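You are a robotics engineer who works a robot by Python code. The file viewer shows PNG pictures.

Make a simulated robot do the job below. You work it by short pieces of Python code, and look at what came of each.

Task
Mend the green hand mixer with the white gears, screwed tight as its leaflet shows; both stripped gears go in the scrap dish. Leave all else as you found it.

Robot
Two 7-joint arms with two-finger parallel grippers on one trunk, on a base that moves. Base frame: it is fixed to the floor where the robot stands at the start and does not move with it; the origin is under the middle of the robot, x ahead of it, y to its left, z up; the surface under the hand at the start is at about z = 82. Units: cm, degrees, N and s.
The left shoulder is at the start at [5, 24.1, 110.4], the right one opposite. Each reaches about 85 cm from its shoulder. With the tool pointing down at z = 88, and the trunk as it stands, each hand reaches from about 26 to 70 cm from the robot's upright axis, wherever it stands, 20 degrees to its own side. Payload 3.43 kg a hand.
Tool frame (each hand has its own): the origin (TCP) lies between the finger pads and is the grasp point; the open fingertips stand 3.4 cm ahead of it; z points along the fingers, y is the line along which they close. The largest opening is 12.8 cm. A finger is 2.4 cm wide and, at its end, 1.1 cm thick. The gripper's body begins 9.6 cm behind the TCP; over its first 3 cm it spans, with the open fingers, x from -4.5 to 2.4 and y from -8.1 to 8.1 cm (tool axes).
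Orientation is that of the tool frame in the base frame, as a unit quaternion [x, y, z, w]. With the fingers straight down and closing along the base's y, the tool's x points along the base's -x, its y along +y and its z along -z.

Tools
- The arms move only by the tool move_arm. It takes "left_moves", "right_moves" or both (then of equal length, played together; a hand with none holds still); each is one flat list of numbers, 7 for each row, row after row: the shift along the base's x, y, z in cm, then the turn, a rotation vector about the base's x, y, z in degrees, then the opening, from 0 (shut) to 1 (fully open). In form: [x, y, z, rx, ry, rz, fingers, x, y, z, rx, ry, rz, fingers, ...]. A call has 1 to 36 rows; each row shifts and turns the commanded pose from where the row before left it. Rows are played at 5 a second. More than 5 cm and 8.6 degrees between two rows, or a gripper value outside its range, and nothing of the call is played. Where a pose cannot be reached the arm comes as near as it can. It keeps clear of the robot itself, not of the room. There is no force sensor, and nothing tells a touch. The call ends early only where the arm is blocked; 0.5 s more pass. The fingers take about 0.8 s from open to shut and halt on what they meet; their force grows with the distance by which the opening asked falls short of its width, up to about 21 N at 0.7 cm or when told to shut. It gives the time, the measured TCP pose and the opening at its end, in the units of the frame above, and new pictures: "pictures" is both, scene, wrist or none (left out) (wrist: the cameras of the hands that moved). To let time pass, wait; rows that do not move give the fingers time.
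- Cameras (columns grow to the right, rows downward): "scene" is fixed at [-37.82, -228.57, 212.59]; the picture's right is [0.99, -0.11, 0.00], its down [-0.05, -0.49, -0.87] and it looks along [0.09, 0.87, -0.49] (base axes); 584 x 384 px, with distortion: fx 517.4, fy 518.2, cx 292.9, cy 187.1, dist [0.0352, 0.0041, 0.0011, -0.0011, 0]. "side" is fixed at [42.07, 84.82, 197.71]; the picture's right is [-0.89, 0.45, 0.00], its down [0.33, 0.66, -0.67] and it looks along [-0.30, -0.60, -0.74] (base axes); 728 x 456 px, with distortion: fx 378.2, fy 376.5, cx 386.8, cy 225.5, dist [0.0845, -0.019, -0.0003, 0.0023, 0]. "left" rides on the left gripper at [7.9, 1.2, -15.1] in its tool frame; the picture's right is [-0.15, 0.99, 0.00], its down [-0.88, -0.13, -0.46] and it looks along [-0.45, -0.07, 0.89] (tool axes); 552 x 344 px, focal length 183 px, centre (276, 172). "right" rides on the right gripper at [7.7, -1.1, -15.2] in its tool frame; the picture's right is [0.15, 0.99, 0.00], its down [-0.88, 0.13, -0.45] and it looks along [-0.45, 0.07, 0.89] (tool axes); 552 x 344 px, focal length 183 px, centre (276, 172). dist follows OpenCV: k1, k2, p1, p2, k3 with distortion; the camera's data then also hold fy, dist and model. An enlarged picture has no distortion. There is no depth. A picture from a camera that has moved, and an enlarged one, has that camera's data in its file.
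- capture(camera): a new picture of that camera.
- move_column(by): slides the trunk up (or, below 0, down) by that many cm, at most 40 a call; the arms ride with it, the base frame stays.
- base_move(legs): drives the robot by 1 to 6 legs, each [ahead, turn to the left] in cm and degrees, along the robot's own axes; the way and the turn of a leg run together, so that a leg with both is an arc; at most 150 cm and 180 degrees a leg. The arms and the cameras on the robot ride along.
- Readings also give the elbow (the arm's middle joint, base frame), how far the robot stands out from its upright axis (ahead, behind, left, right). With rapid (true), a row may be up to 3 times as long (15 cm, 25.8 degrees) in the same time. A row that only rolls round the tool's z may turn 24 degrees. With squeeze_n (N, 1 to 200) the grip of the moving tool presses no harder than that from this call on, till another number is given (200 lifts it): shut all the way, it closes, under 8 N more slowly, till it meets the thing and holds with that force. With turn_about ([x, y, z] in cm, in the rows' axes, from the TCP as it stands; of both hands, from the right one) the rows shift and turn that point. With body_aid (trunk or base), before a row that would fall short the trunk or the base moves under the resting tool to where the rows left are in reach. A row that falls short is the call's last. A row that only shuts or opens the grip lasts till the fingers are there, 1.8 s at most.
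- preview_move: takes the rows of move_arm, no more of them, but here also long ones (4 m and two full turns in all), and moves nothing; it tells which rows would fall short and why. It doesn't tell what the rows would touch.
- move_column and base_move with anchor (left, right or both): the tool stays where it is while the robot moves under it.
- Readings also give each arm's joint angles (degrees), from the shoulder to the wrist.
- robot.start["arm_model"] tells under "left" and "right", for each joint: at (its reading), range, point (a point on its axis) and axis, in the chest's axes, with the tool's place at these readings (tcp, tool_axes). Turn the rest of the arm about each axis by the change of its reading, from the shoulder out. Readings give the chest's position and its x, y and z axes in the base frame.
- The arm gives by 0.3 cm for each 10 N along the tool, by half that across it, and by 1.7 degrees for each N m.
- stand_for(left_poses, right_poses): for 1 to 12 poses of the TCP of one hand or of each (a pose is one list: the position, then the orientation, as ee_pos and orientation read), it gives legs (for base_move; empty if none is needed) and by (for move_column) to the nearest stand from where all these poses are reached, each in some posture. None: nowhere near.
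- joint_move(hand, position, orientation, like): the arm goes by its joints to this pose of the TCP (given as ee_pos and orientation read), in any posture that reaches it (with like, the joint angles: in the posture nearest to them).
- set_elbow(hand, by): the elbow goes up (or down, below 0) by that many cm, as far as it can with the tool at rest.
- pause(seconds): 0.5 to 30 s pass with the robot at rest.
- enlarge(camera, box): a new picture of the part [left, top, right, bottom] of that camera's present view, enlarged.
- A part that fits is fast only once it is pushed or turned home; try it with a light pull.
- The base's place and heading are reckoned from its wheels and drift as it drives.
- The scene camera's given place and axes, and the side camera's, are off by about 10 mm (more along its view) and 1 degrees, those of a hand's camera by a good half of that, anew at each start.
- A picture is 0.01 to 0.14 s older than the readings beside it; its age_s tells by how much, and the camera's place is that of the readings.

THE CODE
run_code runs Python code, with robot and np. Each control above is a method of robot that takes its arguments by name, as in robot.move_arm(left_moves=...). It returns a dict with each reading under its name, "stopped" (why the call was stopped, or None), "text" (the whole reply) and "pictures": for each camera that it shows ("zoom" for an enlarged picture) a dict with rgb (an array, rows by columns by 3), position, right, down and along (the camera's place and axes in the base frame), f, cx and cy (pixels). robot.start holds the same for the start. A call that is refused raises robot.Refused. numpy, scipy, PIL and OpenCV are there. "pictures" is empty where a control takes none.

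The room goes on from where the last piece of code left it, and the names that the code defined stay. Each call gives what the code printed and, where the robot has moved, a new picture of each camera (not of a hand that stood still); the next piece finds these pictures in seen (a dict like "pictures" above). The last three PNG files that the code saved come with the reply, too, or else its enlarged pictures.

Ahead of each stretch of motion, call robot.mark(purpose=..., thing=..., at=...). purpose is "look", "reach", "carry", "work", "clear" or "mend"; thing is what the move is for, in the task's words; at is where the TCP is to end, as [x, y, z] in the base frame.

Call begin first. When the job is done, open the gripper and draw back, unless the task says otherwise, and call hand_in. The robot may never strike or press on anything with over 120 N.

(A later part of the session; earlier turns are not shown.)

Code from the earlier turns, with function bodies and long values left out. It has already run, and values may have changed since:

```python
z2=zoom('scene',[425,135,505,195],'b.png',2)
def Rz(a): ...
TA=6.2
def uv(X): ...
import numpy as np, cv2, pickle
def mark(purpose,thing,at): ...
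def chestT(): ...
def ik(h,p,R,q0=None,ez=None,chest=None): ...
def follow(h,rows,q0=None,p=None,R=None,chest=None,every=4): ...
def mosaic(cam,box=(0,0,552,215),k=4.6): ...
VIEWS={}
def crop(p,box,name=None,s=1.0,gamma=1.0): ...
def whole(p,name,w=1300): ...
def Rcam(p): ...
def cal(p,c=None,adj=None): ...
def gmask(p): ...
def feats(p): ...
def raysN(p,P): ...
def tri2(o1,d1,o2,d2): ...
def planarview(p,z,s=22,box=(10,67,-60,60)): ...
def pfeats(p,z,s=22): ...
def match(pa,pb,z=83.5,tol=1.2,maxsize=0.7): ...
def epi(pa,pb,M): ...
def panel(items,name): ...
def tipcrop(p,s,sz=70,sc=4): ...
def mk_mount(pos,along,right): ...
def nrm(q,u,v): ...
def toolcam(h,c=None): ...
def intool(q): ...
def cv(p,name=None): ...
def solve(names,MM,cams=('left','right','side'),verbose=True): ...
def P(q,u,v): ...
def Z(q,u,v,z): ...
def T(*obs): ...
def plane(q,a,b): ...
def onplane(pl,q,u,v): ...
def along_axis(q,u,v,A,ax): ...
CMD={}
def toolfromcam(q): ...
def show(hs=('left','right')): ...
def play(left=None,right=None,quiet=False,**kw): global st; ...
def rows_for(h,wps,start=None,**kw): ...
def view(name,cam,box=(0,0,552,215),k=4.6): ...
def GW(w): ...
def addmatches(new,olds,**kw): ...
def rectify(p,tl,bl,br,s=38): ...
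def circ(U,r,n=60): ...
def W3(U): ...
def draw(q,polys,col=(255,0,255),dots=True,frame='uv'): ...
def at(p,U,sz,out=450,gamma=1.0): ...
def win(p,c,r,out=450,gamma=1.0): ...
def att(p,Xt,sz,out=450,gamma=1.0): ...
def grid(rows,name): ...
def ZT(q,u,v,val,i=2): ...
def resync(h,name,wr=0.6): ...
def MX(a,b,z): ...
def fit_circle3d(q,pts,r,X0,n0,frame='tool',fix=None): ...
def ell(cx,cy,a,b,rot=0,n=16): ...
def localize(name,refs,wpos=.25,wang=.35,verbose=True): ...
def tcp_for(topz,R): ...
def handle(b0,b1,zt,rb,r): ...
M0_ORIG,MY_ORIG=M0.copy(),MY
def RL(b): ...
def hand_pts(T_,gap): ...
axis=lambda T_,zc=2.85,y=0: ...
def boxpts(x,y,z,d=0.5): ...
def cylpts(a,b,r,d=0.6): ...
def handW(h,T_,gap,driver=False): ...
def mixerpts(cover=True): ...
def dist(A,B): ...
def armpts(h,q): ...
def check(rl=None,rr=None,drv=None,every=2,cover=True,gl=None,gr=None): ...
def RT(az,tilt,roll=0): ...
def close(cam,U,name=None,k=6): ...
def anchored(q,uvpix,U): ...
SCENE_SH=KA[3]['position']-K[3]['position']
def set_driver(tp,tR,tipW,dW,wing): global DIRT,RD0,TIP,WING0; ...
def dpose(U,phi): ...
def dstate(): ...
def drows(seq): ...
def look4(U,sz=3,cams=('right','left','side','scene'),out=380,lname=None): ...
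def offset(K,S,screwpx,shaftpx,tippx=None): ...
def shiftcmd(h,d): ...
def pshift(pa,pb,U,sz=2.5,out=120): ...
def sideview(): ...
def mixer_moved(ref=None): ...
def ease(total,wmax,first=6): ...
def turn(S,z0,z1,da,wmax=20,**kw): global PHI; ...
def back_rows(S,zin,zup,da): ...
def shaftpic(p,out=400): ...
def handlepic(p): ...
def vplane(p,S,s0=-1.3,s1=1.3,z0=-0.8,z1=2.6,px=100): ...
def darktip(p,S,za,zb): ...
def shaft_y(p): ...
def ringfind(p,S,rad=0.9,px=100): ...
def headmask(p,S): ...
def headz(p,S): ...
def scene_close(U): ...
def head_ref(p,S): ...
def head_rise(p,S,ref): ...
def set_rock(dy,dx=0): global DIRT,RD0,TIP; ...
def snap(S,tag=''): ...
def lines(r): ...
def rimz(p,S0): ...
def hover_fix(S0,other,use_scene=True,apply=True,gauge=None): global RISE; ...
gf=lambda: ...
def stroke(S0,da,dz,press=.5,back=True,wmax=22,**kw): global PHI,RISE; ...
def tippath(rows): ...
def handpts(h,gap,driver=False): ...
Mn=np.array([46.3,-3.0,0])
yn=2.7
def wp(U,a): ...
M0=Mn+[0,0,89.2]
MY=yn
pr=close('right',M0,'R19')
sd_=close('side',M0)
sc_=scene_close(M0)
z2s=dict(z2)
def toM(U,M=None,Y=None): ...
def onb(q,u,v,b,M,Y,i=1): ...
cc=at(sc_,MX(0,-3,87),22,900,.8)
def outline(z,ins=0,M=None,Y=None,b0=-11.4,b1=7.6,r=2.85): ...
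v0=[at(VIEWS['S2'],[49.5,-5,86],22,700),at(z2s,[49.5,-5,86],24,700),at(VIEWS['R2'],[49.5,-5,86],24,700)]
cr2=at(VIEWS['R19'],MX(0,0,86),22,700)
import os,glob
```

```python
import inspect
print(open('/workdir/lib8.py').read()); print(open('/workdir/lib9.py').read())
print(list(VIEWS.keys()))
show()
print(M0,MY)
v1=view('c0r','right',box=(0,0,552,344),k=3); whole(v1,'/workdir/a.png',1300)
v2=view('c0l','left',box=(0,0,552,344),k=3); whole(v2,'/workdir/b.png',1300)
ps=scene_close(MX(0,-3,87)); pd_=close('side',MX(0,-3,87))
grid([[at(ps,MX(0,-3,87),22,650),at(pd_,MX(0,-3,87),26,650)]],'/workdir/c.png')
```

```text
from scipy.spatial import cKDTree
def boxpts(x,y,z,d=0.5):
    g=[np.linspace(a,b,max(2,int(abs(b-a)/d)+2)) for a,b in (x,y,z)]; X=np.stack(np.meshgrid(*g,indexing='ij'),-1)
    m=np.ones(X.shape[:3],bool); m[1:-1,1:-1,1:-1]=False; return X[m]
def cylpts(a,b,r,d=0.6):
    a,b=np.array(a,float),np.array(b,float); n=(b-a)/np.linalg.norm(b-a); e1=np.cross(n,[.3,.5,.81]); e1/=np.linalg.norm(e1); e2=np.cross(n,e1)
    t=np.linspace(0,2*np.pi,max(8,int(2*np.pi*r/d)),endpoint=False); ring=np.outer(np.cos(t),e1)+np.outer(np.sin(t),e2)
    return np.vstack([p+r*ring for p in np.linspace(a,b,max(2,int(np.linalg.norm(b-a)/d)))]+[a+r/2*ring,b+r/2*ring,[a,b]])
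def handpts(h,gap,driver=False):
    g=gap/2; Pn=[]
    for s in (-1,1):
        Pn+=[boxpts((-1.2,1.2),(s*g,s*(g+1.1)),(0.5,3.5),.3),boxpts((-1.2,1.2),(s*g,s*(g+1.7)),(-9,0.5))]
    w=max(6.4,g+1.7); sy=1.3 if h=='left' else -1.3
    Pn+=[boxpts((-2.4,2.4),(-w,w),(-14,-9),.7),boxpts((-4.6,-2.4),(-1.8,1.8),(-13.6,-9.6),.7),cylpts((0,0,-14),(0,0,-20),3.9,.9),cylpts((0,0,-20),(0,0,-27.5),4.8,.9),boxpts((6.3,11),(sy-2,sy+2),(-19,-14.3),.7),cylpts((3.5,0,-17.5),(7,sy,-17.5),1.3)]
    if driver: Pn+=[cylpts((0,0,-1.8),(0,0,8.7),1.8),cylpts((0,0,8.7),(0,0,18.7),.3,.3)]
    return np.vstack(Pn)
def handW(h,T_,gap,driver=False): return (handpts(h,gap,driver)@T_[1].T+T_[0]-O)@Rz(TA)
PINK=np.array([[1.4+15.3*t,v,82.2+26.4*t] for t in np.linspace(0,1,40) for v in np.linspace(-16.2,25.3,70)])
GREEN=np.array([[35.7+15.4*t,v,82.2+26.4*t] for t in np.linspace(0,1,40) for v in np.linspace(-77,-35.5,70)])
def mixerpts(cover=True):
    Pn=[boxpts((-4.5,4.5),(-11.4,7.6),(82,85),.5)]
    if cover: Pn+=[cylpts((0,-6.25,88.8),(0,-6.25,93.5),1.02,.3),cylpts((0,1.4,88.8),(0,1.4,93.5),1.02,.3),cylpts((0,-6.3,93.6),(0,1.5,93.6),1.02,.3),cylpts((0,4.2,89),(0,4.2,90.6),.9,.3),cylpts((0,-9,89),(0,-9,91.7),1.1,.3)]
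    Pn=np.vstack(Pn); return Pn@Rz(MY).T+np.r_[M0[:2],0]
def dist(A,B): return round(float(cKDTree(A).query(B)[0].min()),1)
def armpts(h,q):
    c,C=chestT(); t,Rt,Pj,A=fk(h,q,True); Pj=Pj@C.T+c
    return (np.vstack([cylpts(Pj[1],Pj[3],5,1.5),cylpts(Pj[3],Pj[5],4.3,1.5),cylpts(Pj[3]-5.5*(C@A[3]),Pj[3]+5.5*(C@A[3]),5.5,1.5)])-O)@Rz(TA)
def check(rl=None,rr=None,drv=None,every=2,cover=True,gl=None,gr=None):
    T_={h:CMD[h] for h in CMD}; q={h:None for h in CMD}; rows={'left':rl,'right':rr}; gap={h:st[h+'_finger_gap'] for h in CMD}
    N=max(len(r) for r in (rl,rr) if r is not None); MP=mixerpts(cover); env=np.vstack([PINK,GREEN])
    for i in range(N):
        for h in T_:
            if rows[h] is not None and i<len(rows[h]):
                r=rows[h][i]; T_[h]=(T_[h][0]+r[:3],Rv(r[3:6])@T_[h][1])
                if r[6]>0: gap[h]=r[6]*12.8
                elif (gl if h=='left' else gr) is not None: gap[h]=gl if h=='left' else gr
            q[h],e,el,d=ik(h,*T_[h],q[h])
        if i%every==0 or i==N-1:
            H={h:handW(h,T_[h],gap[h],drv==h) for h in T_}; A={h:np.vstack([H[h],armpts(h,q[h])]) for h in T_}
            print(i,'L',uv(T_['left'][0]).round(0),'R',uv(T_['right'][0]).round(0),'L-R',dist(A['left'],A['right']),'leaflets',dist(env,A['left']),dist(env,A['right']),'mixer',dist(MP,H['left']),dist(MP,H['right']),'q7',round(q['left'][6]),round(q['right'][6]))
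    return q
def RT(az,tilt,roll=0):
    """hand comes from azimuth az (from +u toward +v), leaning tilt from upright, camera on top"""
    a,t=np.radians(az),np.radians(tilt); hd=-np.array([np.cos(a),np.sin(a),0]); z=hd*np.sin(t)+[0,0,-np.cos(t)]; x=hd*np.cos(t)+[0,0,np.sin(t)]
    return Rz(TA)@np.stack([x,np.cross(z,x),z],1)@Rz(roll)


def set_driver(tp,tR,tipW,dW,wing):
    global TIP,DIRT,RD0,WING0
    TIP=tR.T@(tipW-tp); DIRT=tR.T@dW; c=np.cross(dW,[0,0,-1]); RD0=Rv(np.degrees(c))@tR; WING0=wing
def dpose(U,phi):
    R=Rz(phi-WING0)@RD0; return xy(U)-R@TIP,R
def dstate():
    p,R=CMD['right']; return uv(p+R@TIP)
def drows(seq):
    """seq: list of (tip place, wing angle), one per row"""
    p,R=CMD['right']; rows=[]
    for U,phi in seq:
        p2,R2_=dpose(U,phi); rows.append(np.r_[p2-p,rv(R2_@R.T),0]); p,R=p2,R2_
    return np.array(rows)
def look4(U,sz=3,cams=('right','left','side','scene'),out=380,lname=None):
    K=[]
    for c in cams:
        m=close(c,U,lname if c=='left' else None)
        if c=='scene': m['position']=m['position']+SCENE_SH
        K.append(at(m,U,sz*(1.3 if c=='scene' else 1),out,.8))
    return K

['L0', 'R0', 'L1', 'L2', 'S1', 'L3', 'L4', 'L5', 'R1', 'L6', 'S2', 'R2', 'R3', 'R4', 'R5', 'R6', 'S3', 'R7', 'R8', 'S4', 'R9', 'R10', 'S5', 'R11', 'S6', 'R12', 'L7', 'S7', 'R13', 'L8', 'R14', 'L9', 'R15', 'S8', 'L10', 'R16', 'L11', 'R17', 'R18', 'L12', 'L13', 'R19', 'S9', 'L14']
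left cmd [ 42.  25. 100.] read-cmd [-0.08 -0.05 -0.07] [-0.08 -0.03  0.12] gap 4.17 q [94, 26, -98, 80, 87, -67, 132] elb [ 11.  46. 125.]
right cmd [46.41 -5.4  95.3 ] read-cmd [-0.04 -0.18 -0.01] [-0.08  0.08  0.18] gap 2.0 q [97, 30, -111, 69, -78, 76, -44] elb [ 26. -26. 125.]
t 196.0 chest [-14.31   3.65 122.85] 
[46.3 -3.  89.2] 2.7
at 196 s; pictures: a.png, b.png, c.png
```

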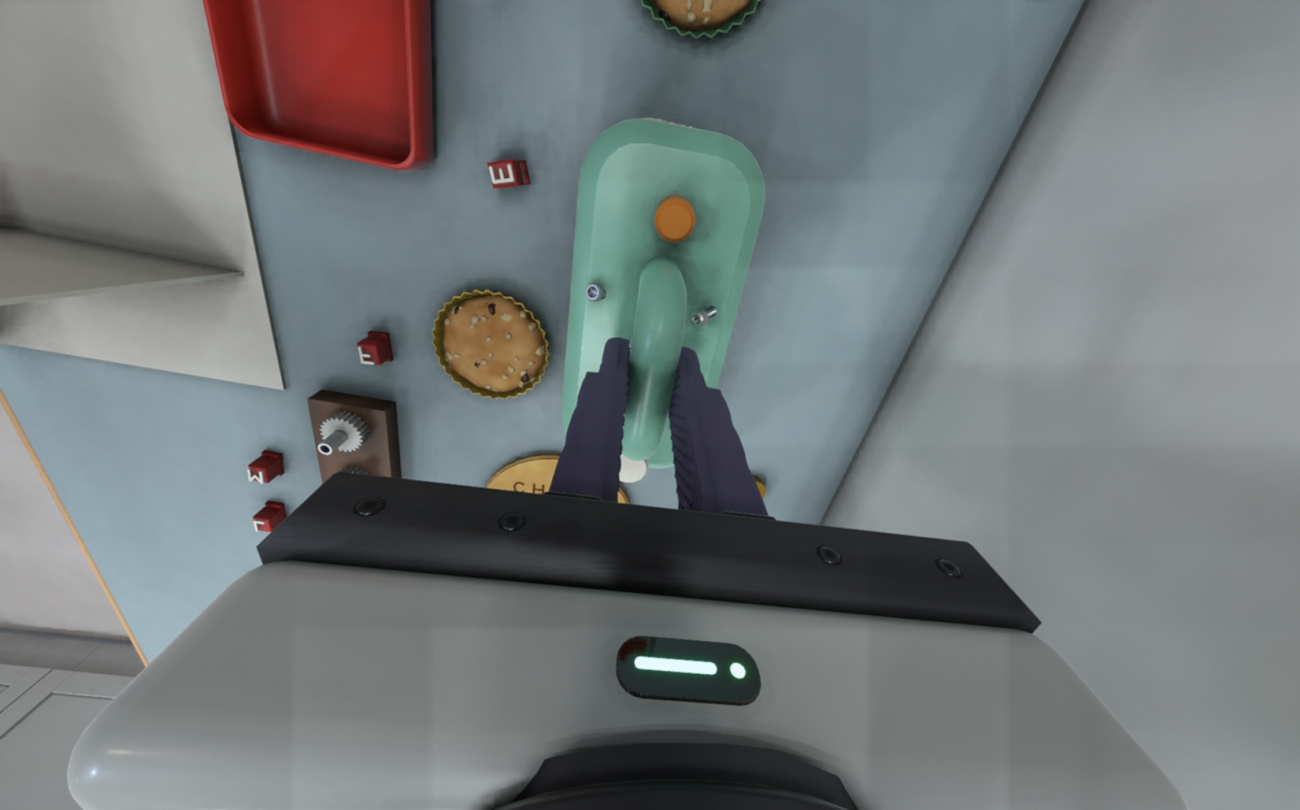

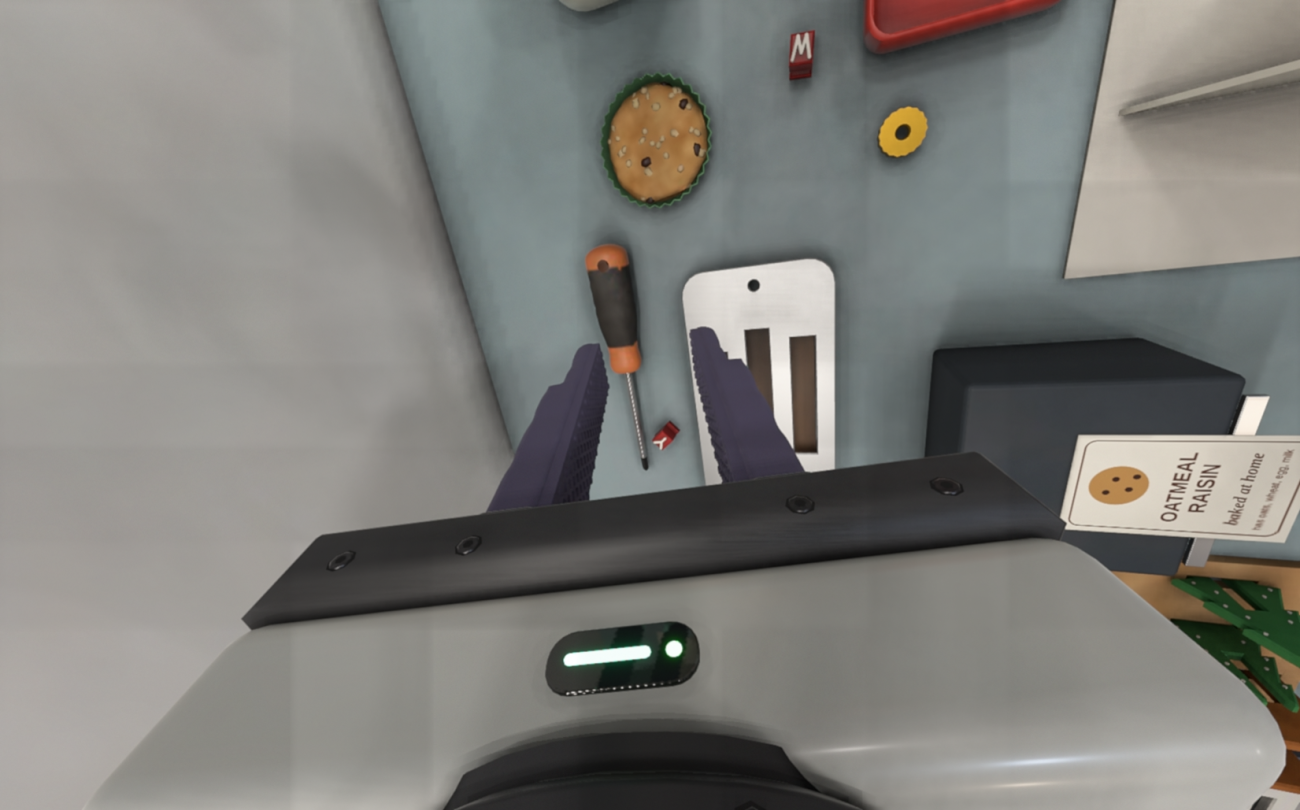

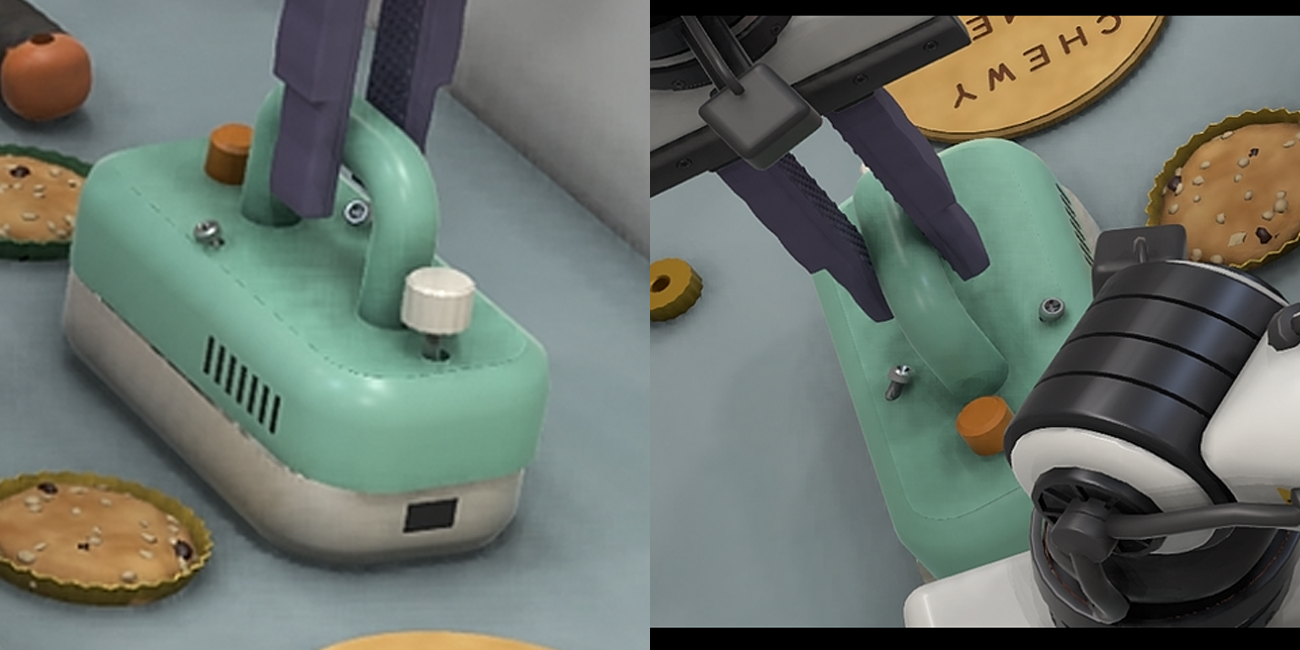

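```python
src=open('/workdir/lib10.py').read(); print(src[:1500])
print(SCENE_SH)
ps=scene_close(MX(0,-3,87))
q=at(ps,MX(0,-3,86),19,1300); QS=q
grid([[q]],'/workdir/a.png')
pr=close('right',MX(0,6,86),'c0r2',k=5)
q2=at(pr,MX(0,5,86),12,900)
grid([[q2]],'/workdir/b.png')
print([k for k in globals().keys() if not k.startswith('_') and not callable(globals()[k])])
```

```text
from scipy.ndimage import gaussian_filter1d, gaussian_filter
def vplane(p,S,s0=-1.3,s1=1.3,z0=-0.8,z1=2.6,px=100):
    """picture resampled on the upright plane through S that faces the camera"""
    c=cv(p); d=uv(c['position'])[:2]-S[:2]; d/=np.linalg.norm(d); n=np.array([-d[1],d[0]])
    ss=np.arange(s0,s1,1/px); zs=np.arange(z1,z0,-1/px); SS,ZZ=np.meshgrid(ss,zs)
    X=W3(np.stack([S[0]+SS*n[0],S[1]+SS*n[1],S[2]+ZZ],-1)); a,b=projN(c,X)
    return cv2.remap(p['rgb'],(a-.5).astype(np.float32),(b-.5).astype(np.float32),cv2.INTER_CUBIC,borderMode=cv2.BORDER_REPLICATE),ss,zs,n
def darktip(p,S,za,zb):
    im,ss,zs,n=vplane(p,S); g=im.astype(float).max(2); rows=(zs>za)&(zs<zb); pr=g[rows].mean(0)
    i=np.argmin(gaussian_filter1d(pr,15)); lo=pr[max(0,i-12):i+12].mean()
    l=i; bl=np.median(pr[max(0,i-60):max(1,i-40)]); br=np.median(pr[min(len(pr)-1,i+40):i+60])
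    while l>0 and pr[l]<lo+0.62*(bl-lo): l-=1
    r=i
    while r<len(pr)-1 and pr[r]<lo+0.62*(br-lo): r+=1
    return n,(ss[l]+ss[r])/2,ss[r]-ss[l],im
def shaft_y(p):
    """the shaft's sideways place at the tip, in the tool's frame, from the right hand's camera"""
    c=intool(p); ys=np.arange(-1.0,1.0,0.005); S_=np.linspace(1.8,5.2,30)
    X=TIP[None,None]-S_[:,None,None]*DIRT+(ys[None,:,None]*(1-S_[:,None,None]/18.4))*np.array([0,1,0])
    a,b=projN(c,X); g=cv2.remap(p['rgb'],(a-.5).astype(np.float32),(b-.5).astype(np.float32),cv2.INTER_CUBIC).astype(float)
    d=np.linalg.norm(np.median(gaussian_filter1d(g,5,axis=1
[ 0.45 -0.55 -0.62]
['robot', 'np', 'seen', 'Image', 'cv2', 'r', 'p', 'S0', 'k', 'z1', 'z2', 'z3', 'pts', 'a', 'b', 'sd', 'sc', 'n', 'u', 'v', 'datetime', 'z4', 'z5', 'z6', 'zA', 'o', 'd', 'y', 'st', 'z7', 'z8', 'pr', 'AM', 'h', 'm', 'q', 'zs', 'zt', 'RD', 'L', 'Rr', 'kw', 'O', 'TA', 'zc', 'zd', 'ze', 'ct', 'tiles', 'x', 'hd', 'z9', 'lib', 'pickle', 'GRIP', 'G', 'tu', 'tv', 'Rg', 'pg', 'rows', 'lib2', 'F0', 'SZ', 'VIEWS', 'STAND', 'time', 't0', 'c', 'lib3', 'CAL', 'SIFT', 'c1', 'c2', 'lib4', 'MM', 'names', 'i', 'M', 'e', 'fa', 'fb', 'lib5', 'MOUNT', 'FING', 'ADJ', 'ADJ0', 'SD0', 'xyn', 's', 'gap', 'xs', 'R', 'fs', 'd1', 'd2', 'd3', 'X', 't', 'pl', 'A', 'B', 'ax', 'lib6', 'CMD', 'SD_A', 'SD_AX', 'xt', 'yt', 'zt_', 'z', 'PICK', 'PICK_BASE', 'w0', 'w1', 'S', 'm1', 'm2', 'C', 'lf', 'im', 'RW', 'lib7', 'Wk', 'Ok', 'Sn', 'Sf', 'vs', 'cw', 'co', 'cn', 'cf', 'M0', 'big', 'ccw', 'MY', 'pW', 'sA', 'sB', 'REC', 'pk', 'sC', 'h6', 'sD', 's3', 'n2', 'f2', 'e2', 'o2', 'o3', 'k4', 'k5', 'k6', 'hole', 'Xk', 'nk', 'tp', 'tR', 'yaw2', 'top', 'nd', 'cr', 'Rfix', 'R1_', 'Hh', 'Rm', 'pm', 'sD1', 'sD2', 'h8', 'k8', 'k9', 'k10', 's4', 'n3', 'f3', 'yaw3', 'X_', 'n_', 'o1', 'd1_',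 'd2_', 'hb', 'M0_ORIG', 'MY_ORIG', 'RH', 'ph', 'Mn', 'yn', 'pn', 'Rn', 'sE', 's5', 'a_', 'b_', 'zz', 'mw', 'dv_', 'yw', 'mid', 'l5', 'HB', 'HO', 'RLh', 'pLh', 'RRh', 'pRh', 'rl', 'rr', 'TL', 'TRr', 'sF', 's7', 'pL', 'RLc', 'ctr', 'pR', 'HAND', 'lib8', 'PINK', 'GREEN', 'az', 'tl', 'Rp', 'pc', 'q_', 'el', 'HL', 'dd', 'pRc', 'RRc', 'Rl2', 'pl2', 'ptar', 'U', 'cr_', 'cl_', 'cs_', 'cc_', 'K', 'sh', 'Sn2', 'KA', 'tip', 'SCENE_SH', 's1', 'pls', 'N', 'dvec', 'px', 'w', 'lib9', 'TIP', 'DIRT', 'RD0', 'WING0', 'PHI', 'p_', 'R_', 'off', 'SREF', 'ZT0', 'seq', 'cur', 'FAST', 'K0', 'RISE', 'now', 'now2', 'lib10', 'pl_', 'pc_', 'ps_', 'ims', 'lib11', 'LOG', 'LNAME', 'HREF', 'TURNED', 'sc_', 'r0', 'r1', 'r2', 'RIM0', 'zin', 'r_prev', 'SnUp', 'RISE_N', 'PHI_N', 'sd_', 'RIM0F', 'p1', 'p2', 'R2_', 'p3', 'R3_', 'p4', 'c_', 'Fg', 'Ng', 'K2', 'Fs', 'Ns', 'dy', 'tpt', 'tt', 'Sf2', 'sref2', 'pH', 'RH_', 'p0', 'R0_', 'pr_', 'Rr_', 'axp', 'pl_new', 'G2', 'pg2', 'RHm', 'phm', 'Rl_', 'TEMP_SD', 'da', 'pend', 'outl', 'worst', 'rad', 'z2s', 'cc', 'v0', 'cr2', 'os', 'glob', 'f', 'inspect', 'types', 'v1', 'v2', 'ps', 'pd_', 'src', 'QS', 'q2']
at 196 s; pictures: a.png, b.png
```

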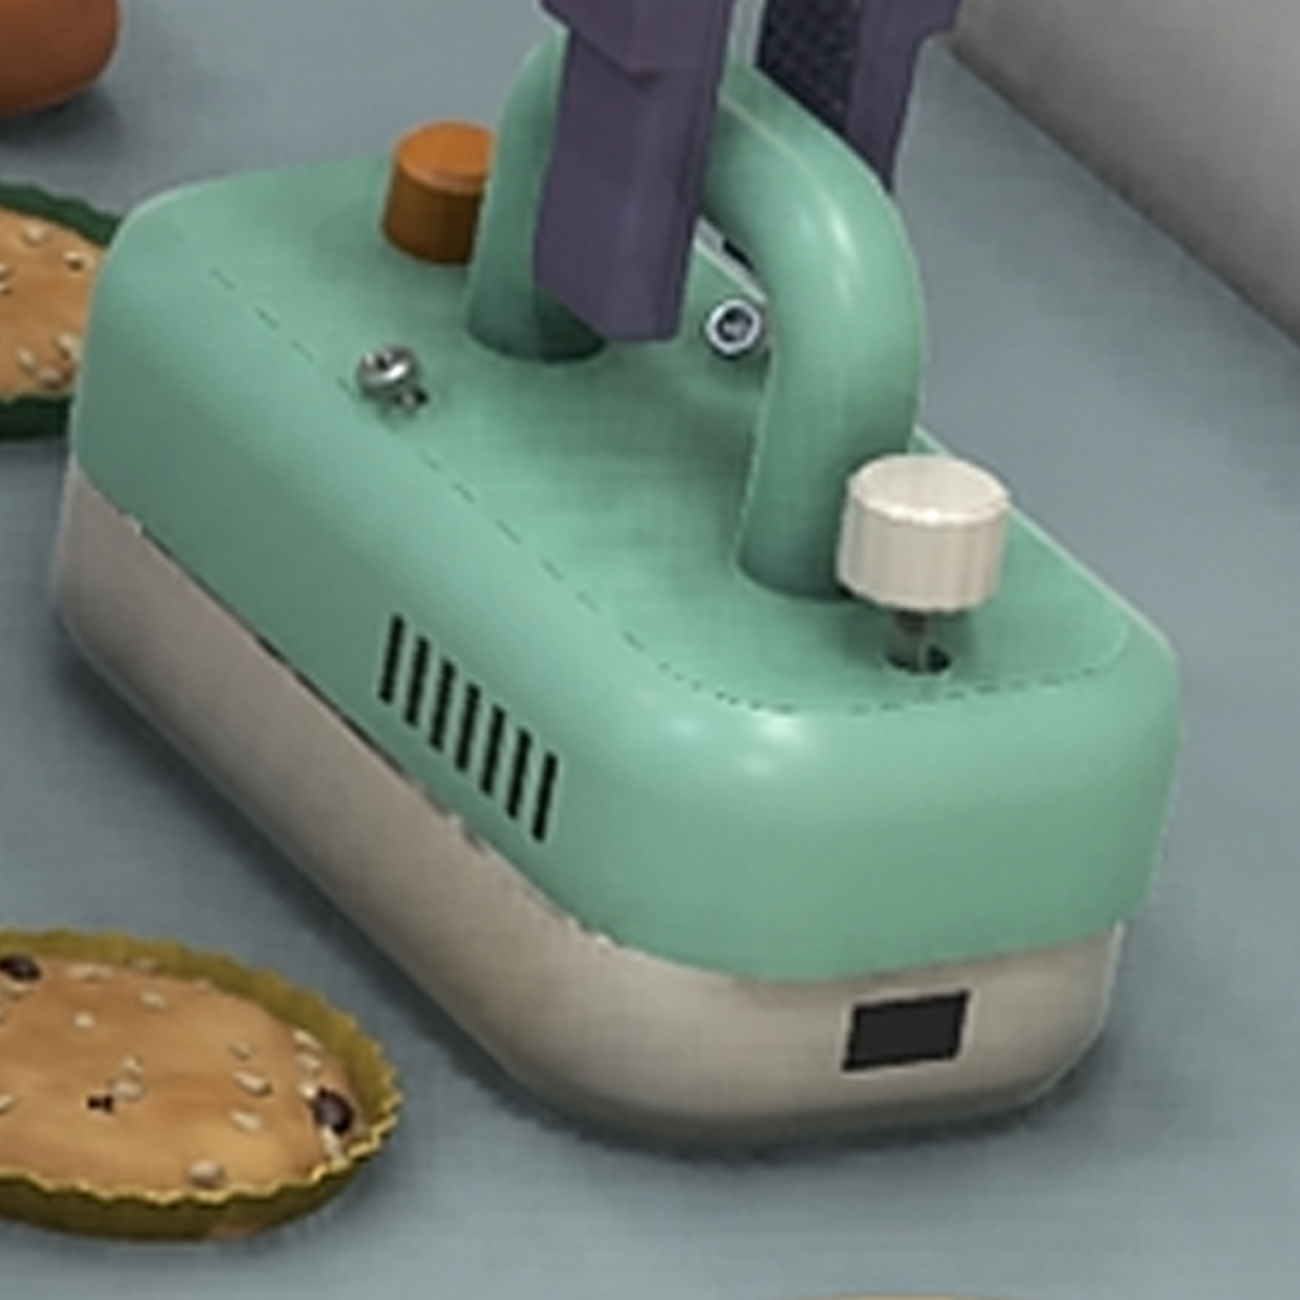

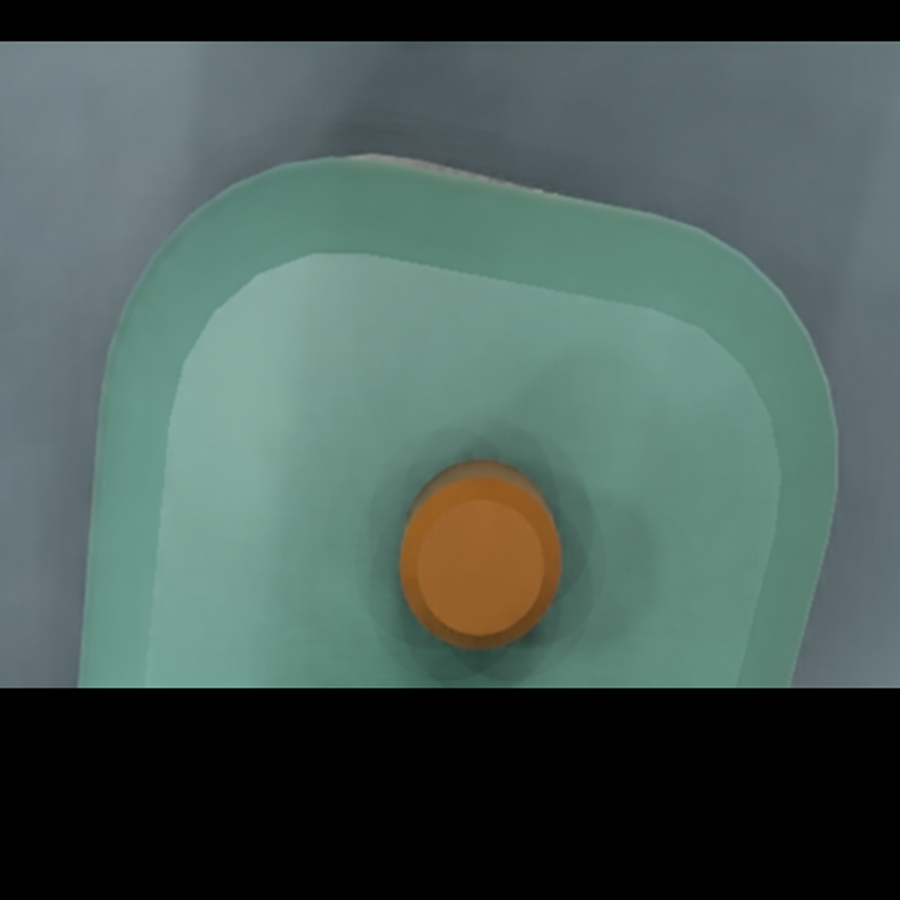

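```python
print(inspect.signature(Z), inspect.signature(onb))
for nm,px_,z_ in (('sockTL',(853,1003),84.55),('sockTR',(969,990),84.55),('sockBR',(963,1055),83.45),('sockBL',(844,1071),83.45),('hole',(918,658),88.82)):
    U=Z(QS,*px_,z_); print(nm,U,toM(U))
# original-pose pictures from the scene camera kept?
for nm in ('z2s','zA','zc','zd','ze','z1','z2','z3','z4','z5','z6','z7','z8','z9','zs','zt','sc','sc_'):
    g_=globals().get(nm)
    if isinstance(g_,dict) and 'rgb' in g_: print(nm,g_['rgb'].shape,round(g_['f']),np.round(g_['position'],0))
q0=at(z2s,np.r_[M0_ORIG[:2],86]+[0,-3,0],19,1300); QS0=q0
grid([[q0]],'/workdir/a.png')
```

```text
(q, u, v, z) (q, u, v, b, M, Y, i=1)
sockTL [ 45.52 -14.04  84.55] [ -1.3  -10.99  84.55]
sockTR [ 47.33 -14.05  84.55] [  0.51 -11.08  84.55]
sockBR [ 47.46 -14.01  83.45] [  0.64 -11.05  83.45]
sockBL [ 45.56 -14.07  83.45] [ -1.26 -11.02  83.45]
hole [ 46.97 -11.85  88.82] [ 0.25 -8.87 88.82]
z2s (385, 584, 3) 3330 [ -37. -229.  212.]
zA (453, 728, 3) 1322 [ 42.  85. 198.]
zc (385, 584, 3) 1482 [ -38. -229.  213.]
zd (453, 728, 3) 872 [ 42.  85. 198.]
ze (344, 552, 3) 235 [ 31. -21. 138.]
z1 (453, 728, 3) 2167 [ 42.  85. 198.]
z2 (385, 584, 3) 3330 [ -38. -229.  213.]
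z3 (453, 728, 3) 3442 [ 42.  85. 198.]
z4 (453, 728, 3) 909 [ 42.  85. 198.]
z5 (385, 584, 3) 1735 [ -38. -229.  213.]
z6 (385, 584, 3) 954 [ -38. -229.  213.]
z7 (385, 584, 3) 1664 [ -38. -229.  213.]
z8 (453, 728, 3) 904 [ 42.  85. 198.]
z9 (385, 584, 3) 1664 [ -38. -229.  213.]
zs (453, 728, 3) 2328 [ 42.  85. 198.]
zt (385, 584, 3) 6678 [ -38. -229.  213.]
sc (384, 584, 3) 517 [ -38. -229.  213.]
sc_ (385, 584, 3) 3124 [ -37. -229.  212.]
at 196 s; pictures: a.png
```

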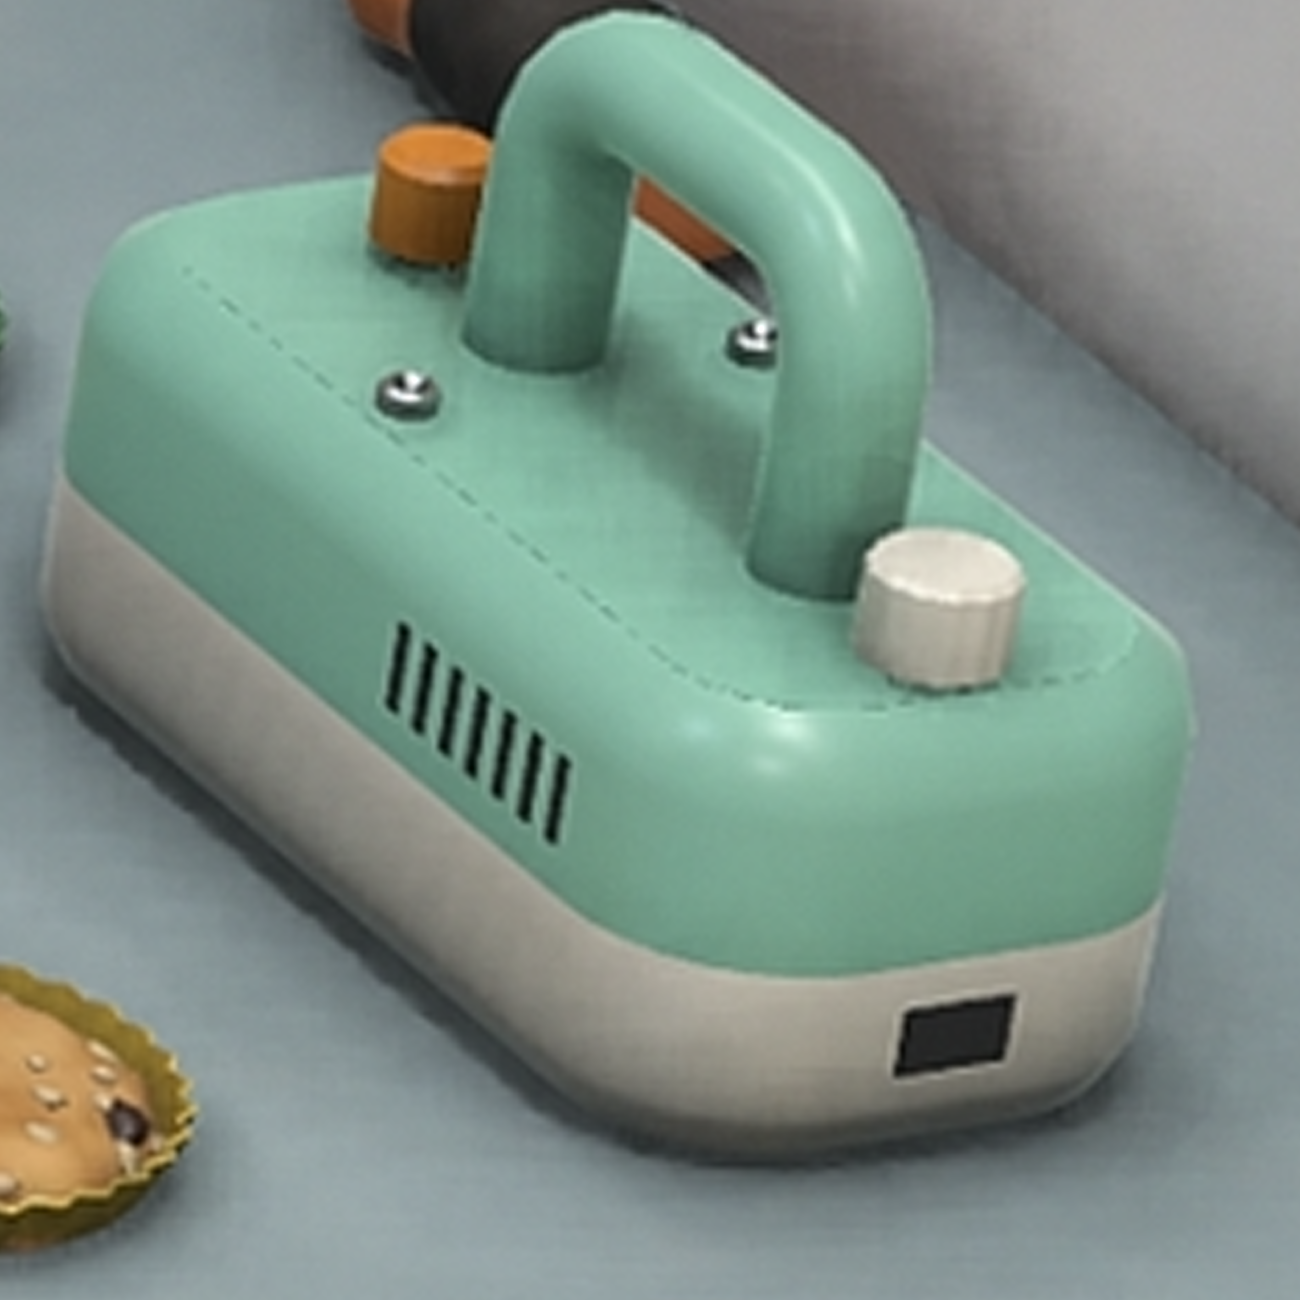

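```python
def feat(q,M,Y,pts):
    out={}
    for nm,(px_,z_) in pts.items():
        out[nm]=toM(Z(q,*px_,z_),M,Y)
    return out
zv=onb(QS0,567,757,-4.5,M0_ORIG,MY_ORIG,0); zv2=onb(QS0,550,843,-4.5,M0_ORIG,MY_ORIG,0); print(zv,zv2)
f0=feat(QS0,M0_ORIG,MY_ORIG,dict(s1=((903,1010),84.55),s2=((1016,995),84.55),s3=((1008,1061),83.45),s4=((894,1077),83.45),v1=((404,625),zv[2]),v2=((392,712),zv2[2]),v3=((567,757),zv[2]),v4=((550,843),zv2[2])))
f1=feat(QS,M0,MY,dict(s1=((853,1003),84.55),s2=((969,990),84.55),s3=((963,1055),83.45),s4=((844,1071),83.45),v1=((397,617),zv[2]),v2=((384,700),zv2[2]),v3=((553,757),zv[2]),v4=((540,838),zv2[2])))
for k_ in f0: print(k_,f0[k_],f1[k_],(f1[k_]-f0[k_]).round(2))
tp,tR=toolfromcam(VIEWS['c0r']); print(uv(tp),uv(CMD['right'][0]))
q=draw(at(VIEWS['c0r'],MX(0,-1,87),24,1200),[outline(85),outline(88.82,1.2),[MX(0,4.2,90.6)],[MX(-2.9,0,88.82)],[MX(2.9,0,88.82)]])
grid([[q]],'/workdir/a.png')
```

```text
[-4.5  -7.55 87.18] [-4.5  -7.52 85.77]
s1 [ -0.95 -11.35  84.55] [ -1.3  -10.99  84.55] [-0.36  0.36  0.  ]
s2 [  0.86 -11.38  84.55] [  0.51 -11.08  84.55] [-0.35  0.29  0.  ]
s3 [  0.96 -11.36  83.45] [  0.64 -11.05  83.45] [-0.32  0.31  0.  ]
s4 [ -0.88 -11.35  83.45] [ -1.26 -11.02  83.45] [-0.38  0.33  0.  ]
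v1 [-4.57 -3.31 87.18] [-4.38 -3.07 87.18] [0.2  0.24 0.  ]
v2 [-4.54 -3.35 85.77] [-4.3  -2.99 85.77] [0.24 0.36 0.  ]
v3 [-4.5  -7.55 87.18] [-4.49 -7.51 87.18] [0.01 0.04 0.  ]
v4 [-4.5  -7.52 85.77] [-4.36 -7.36 85.77] [0.14 0.16 0.  ]
[46.52 -5.52 95.35] [46.41 -5.4  95.3 ]
at 196 s; pictures: a.png
```

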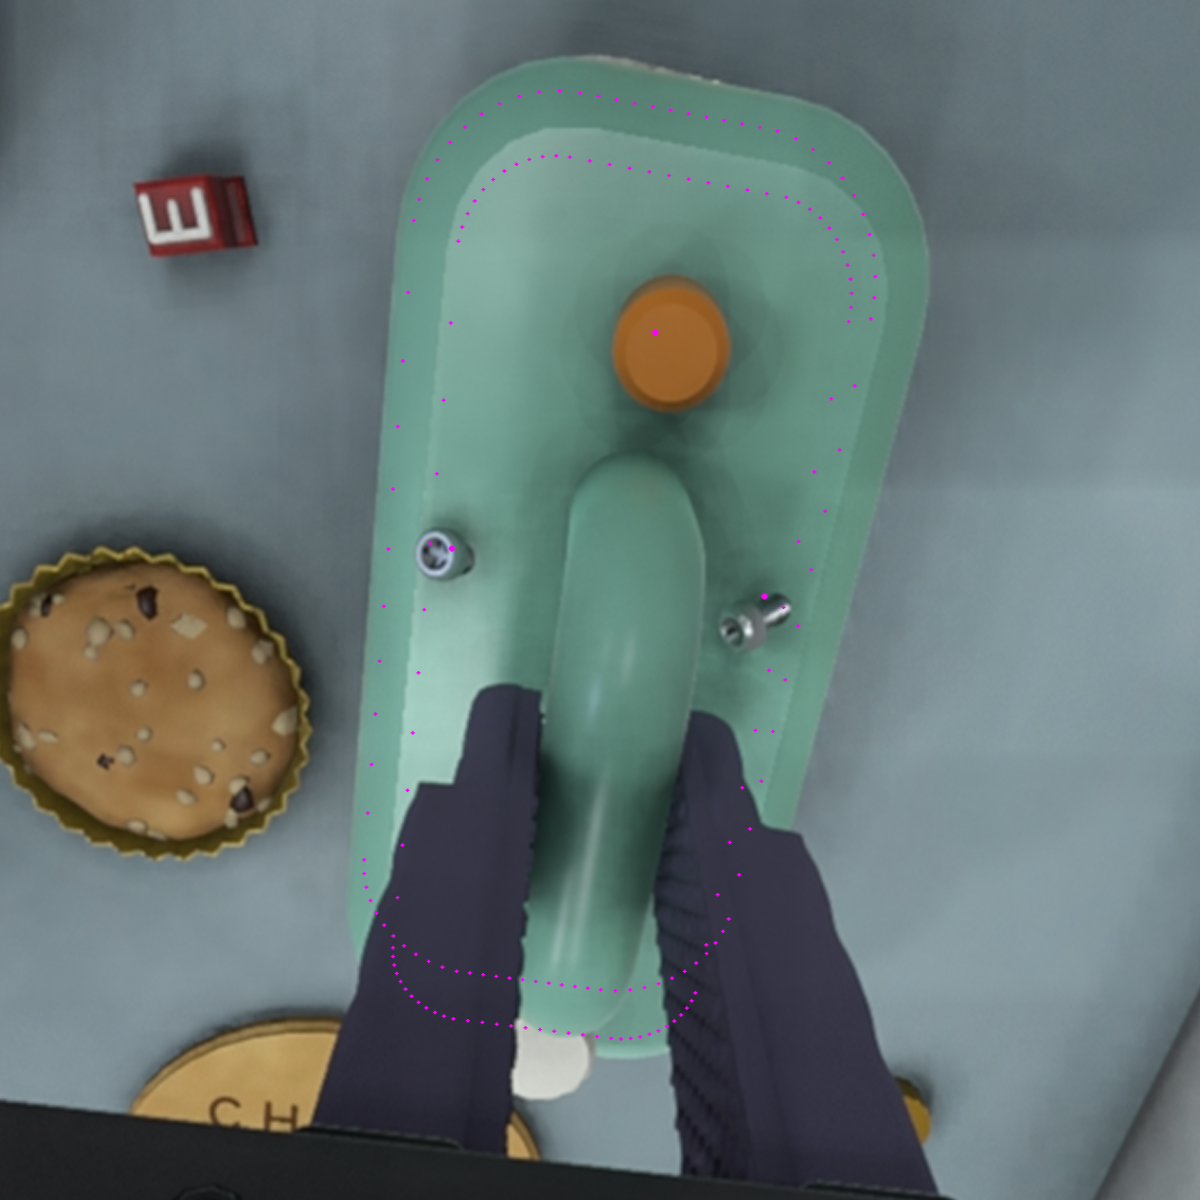

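```python
pr=close('right',MX(0,7.6,86),'c0r3',k=6)
q2=at(pr,MX(0,7.8,85),8,1000,0.8)
pd_=close('side',MX(3,6,85))
q3=at(pd_,MX(3,4,85),14,700,0.8)
grid([[q2]],'/workdir/a.png'); grid([[q3]],'/workdir/b.png'); QE=q2
```

```text
at 196 s; pictures: a.png, b.png
```

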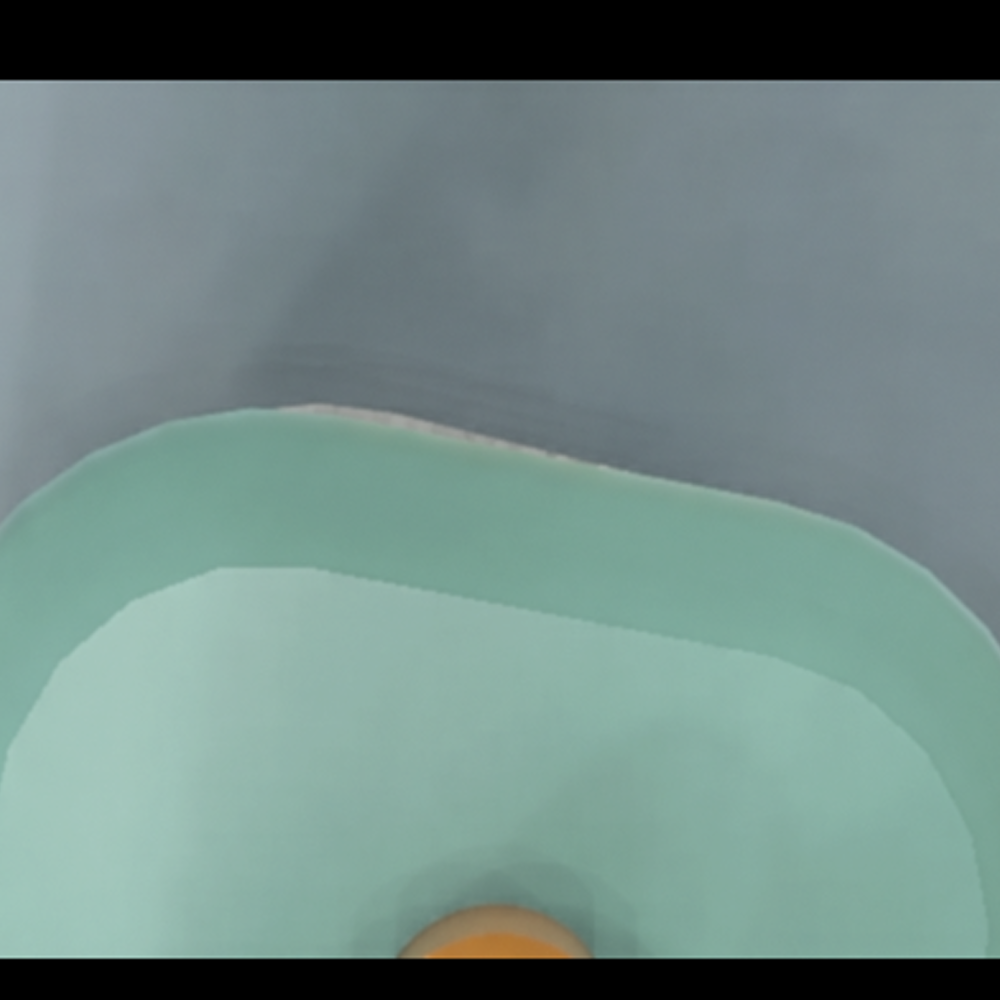

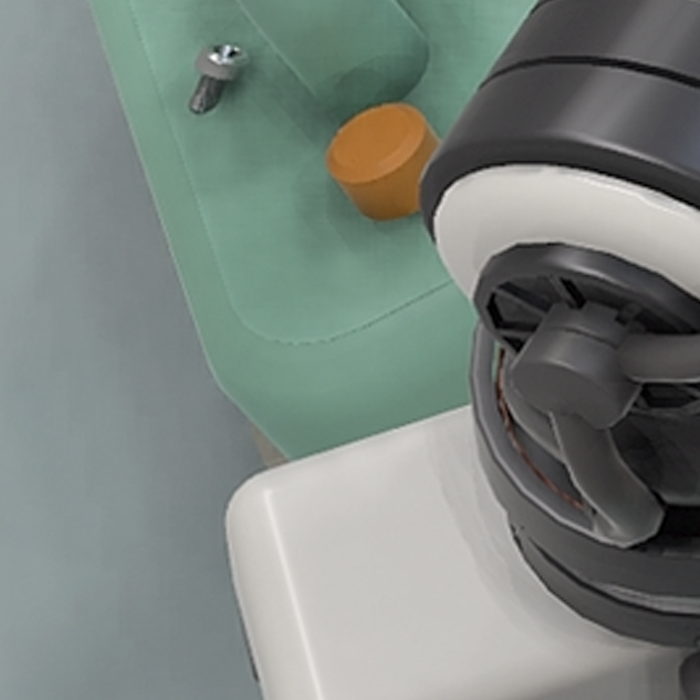

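```python
p,R=CMD['right']; dW=Rz(TA+MY)@np.array([-0.11,0.33,0]); Rn=Rz(-2.2)@R
mark('mend','cover of the green mixer',p+dW)
rows=[[0,0,0.12,0,0,0,0],np.r_[dW/2,0,0,-1.1,0],np.r_[dW/2,0,0,-1.1,0],[0,0,-0.2,0,0,0,0]]
play(right=rows)
ps=scene_close(MX(0,-3,87)); QS=at(ps,MX(0,-3,86),19,1300); grid([[QS]],'/workdir/a.png')
v1=view('c1r','right',box=(150,20,400,260),k=4.6)
grid([[at(v1,MX(0,0,87),22,1000)]],'/workdir/b.png')
```

```text
right cmd [46.29 -5.07 95.22] read-cmd [ 0.   -0.01 -0.03] [-0.32  0.02  0.03] gap 1.99 q [97, 29, -111, 70, -78, 76, -41] elb [ 26. -26. 126.]
t 197.1 chest [-14.3    3.64 122.85]
at 197 s; pictures: scene, right, side, a.png, b.png
```

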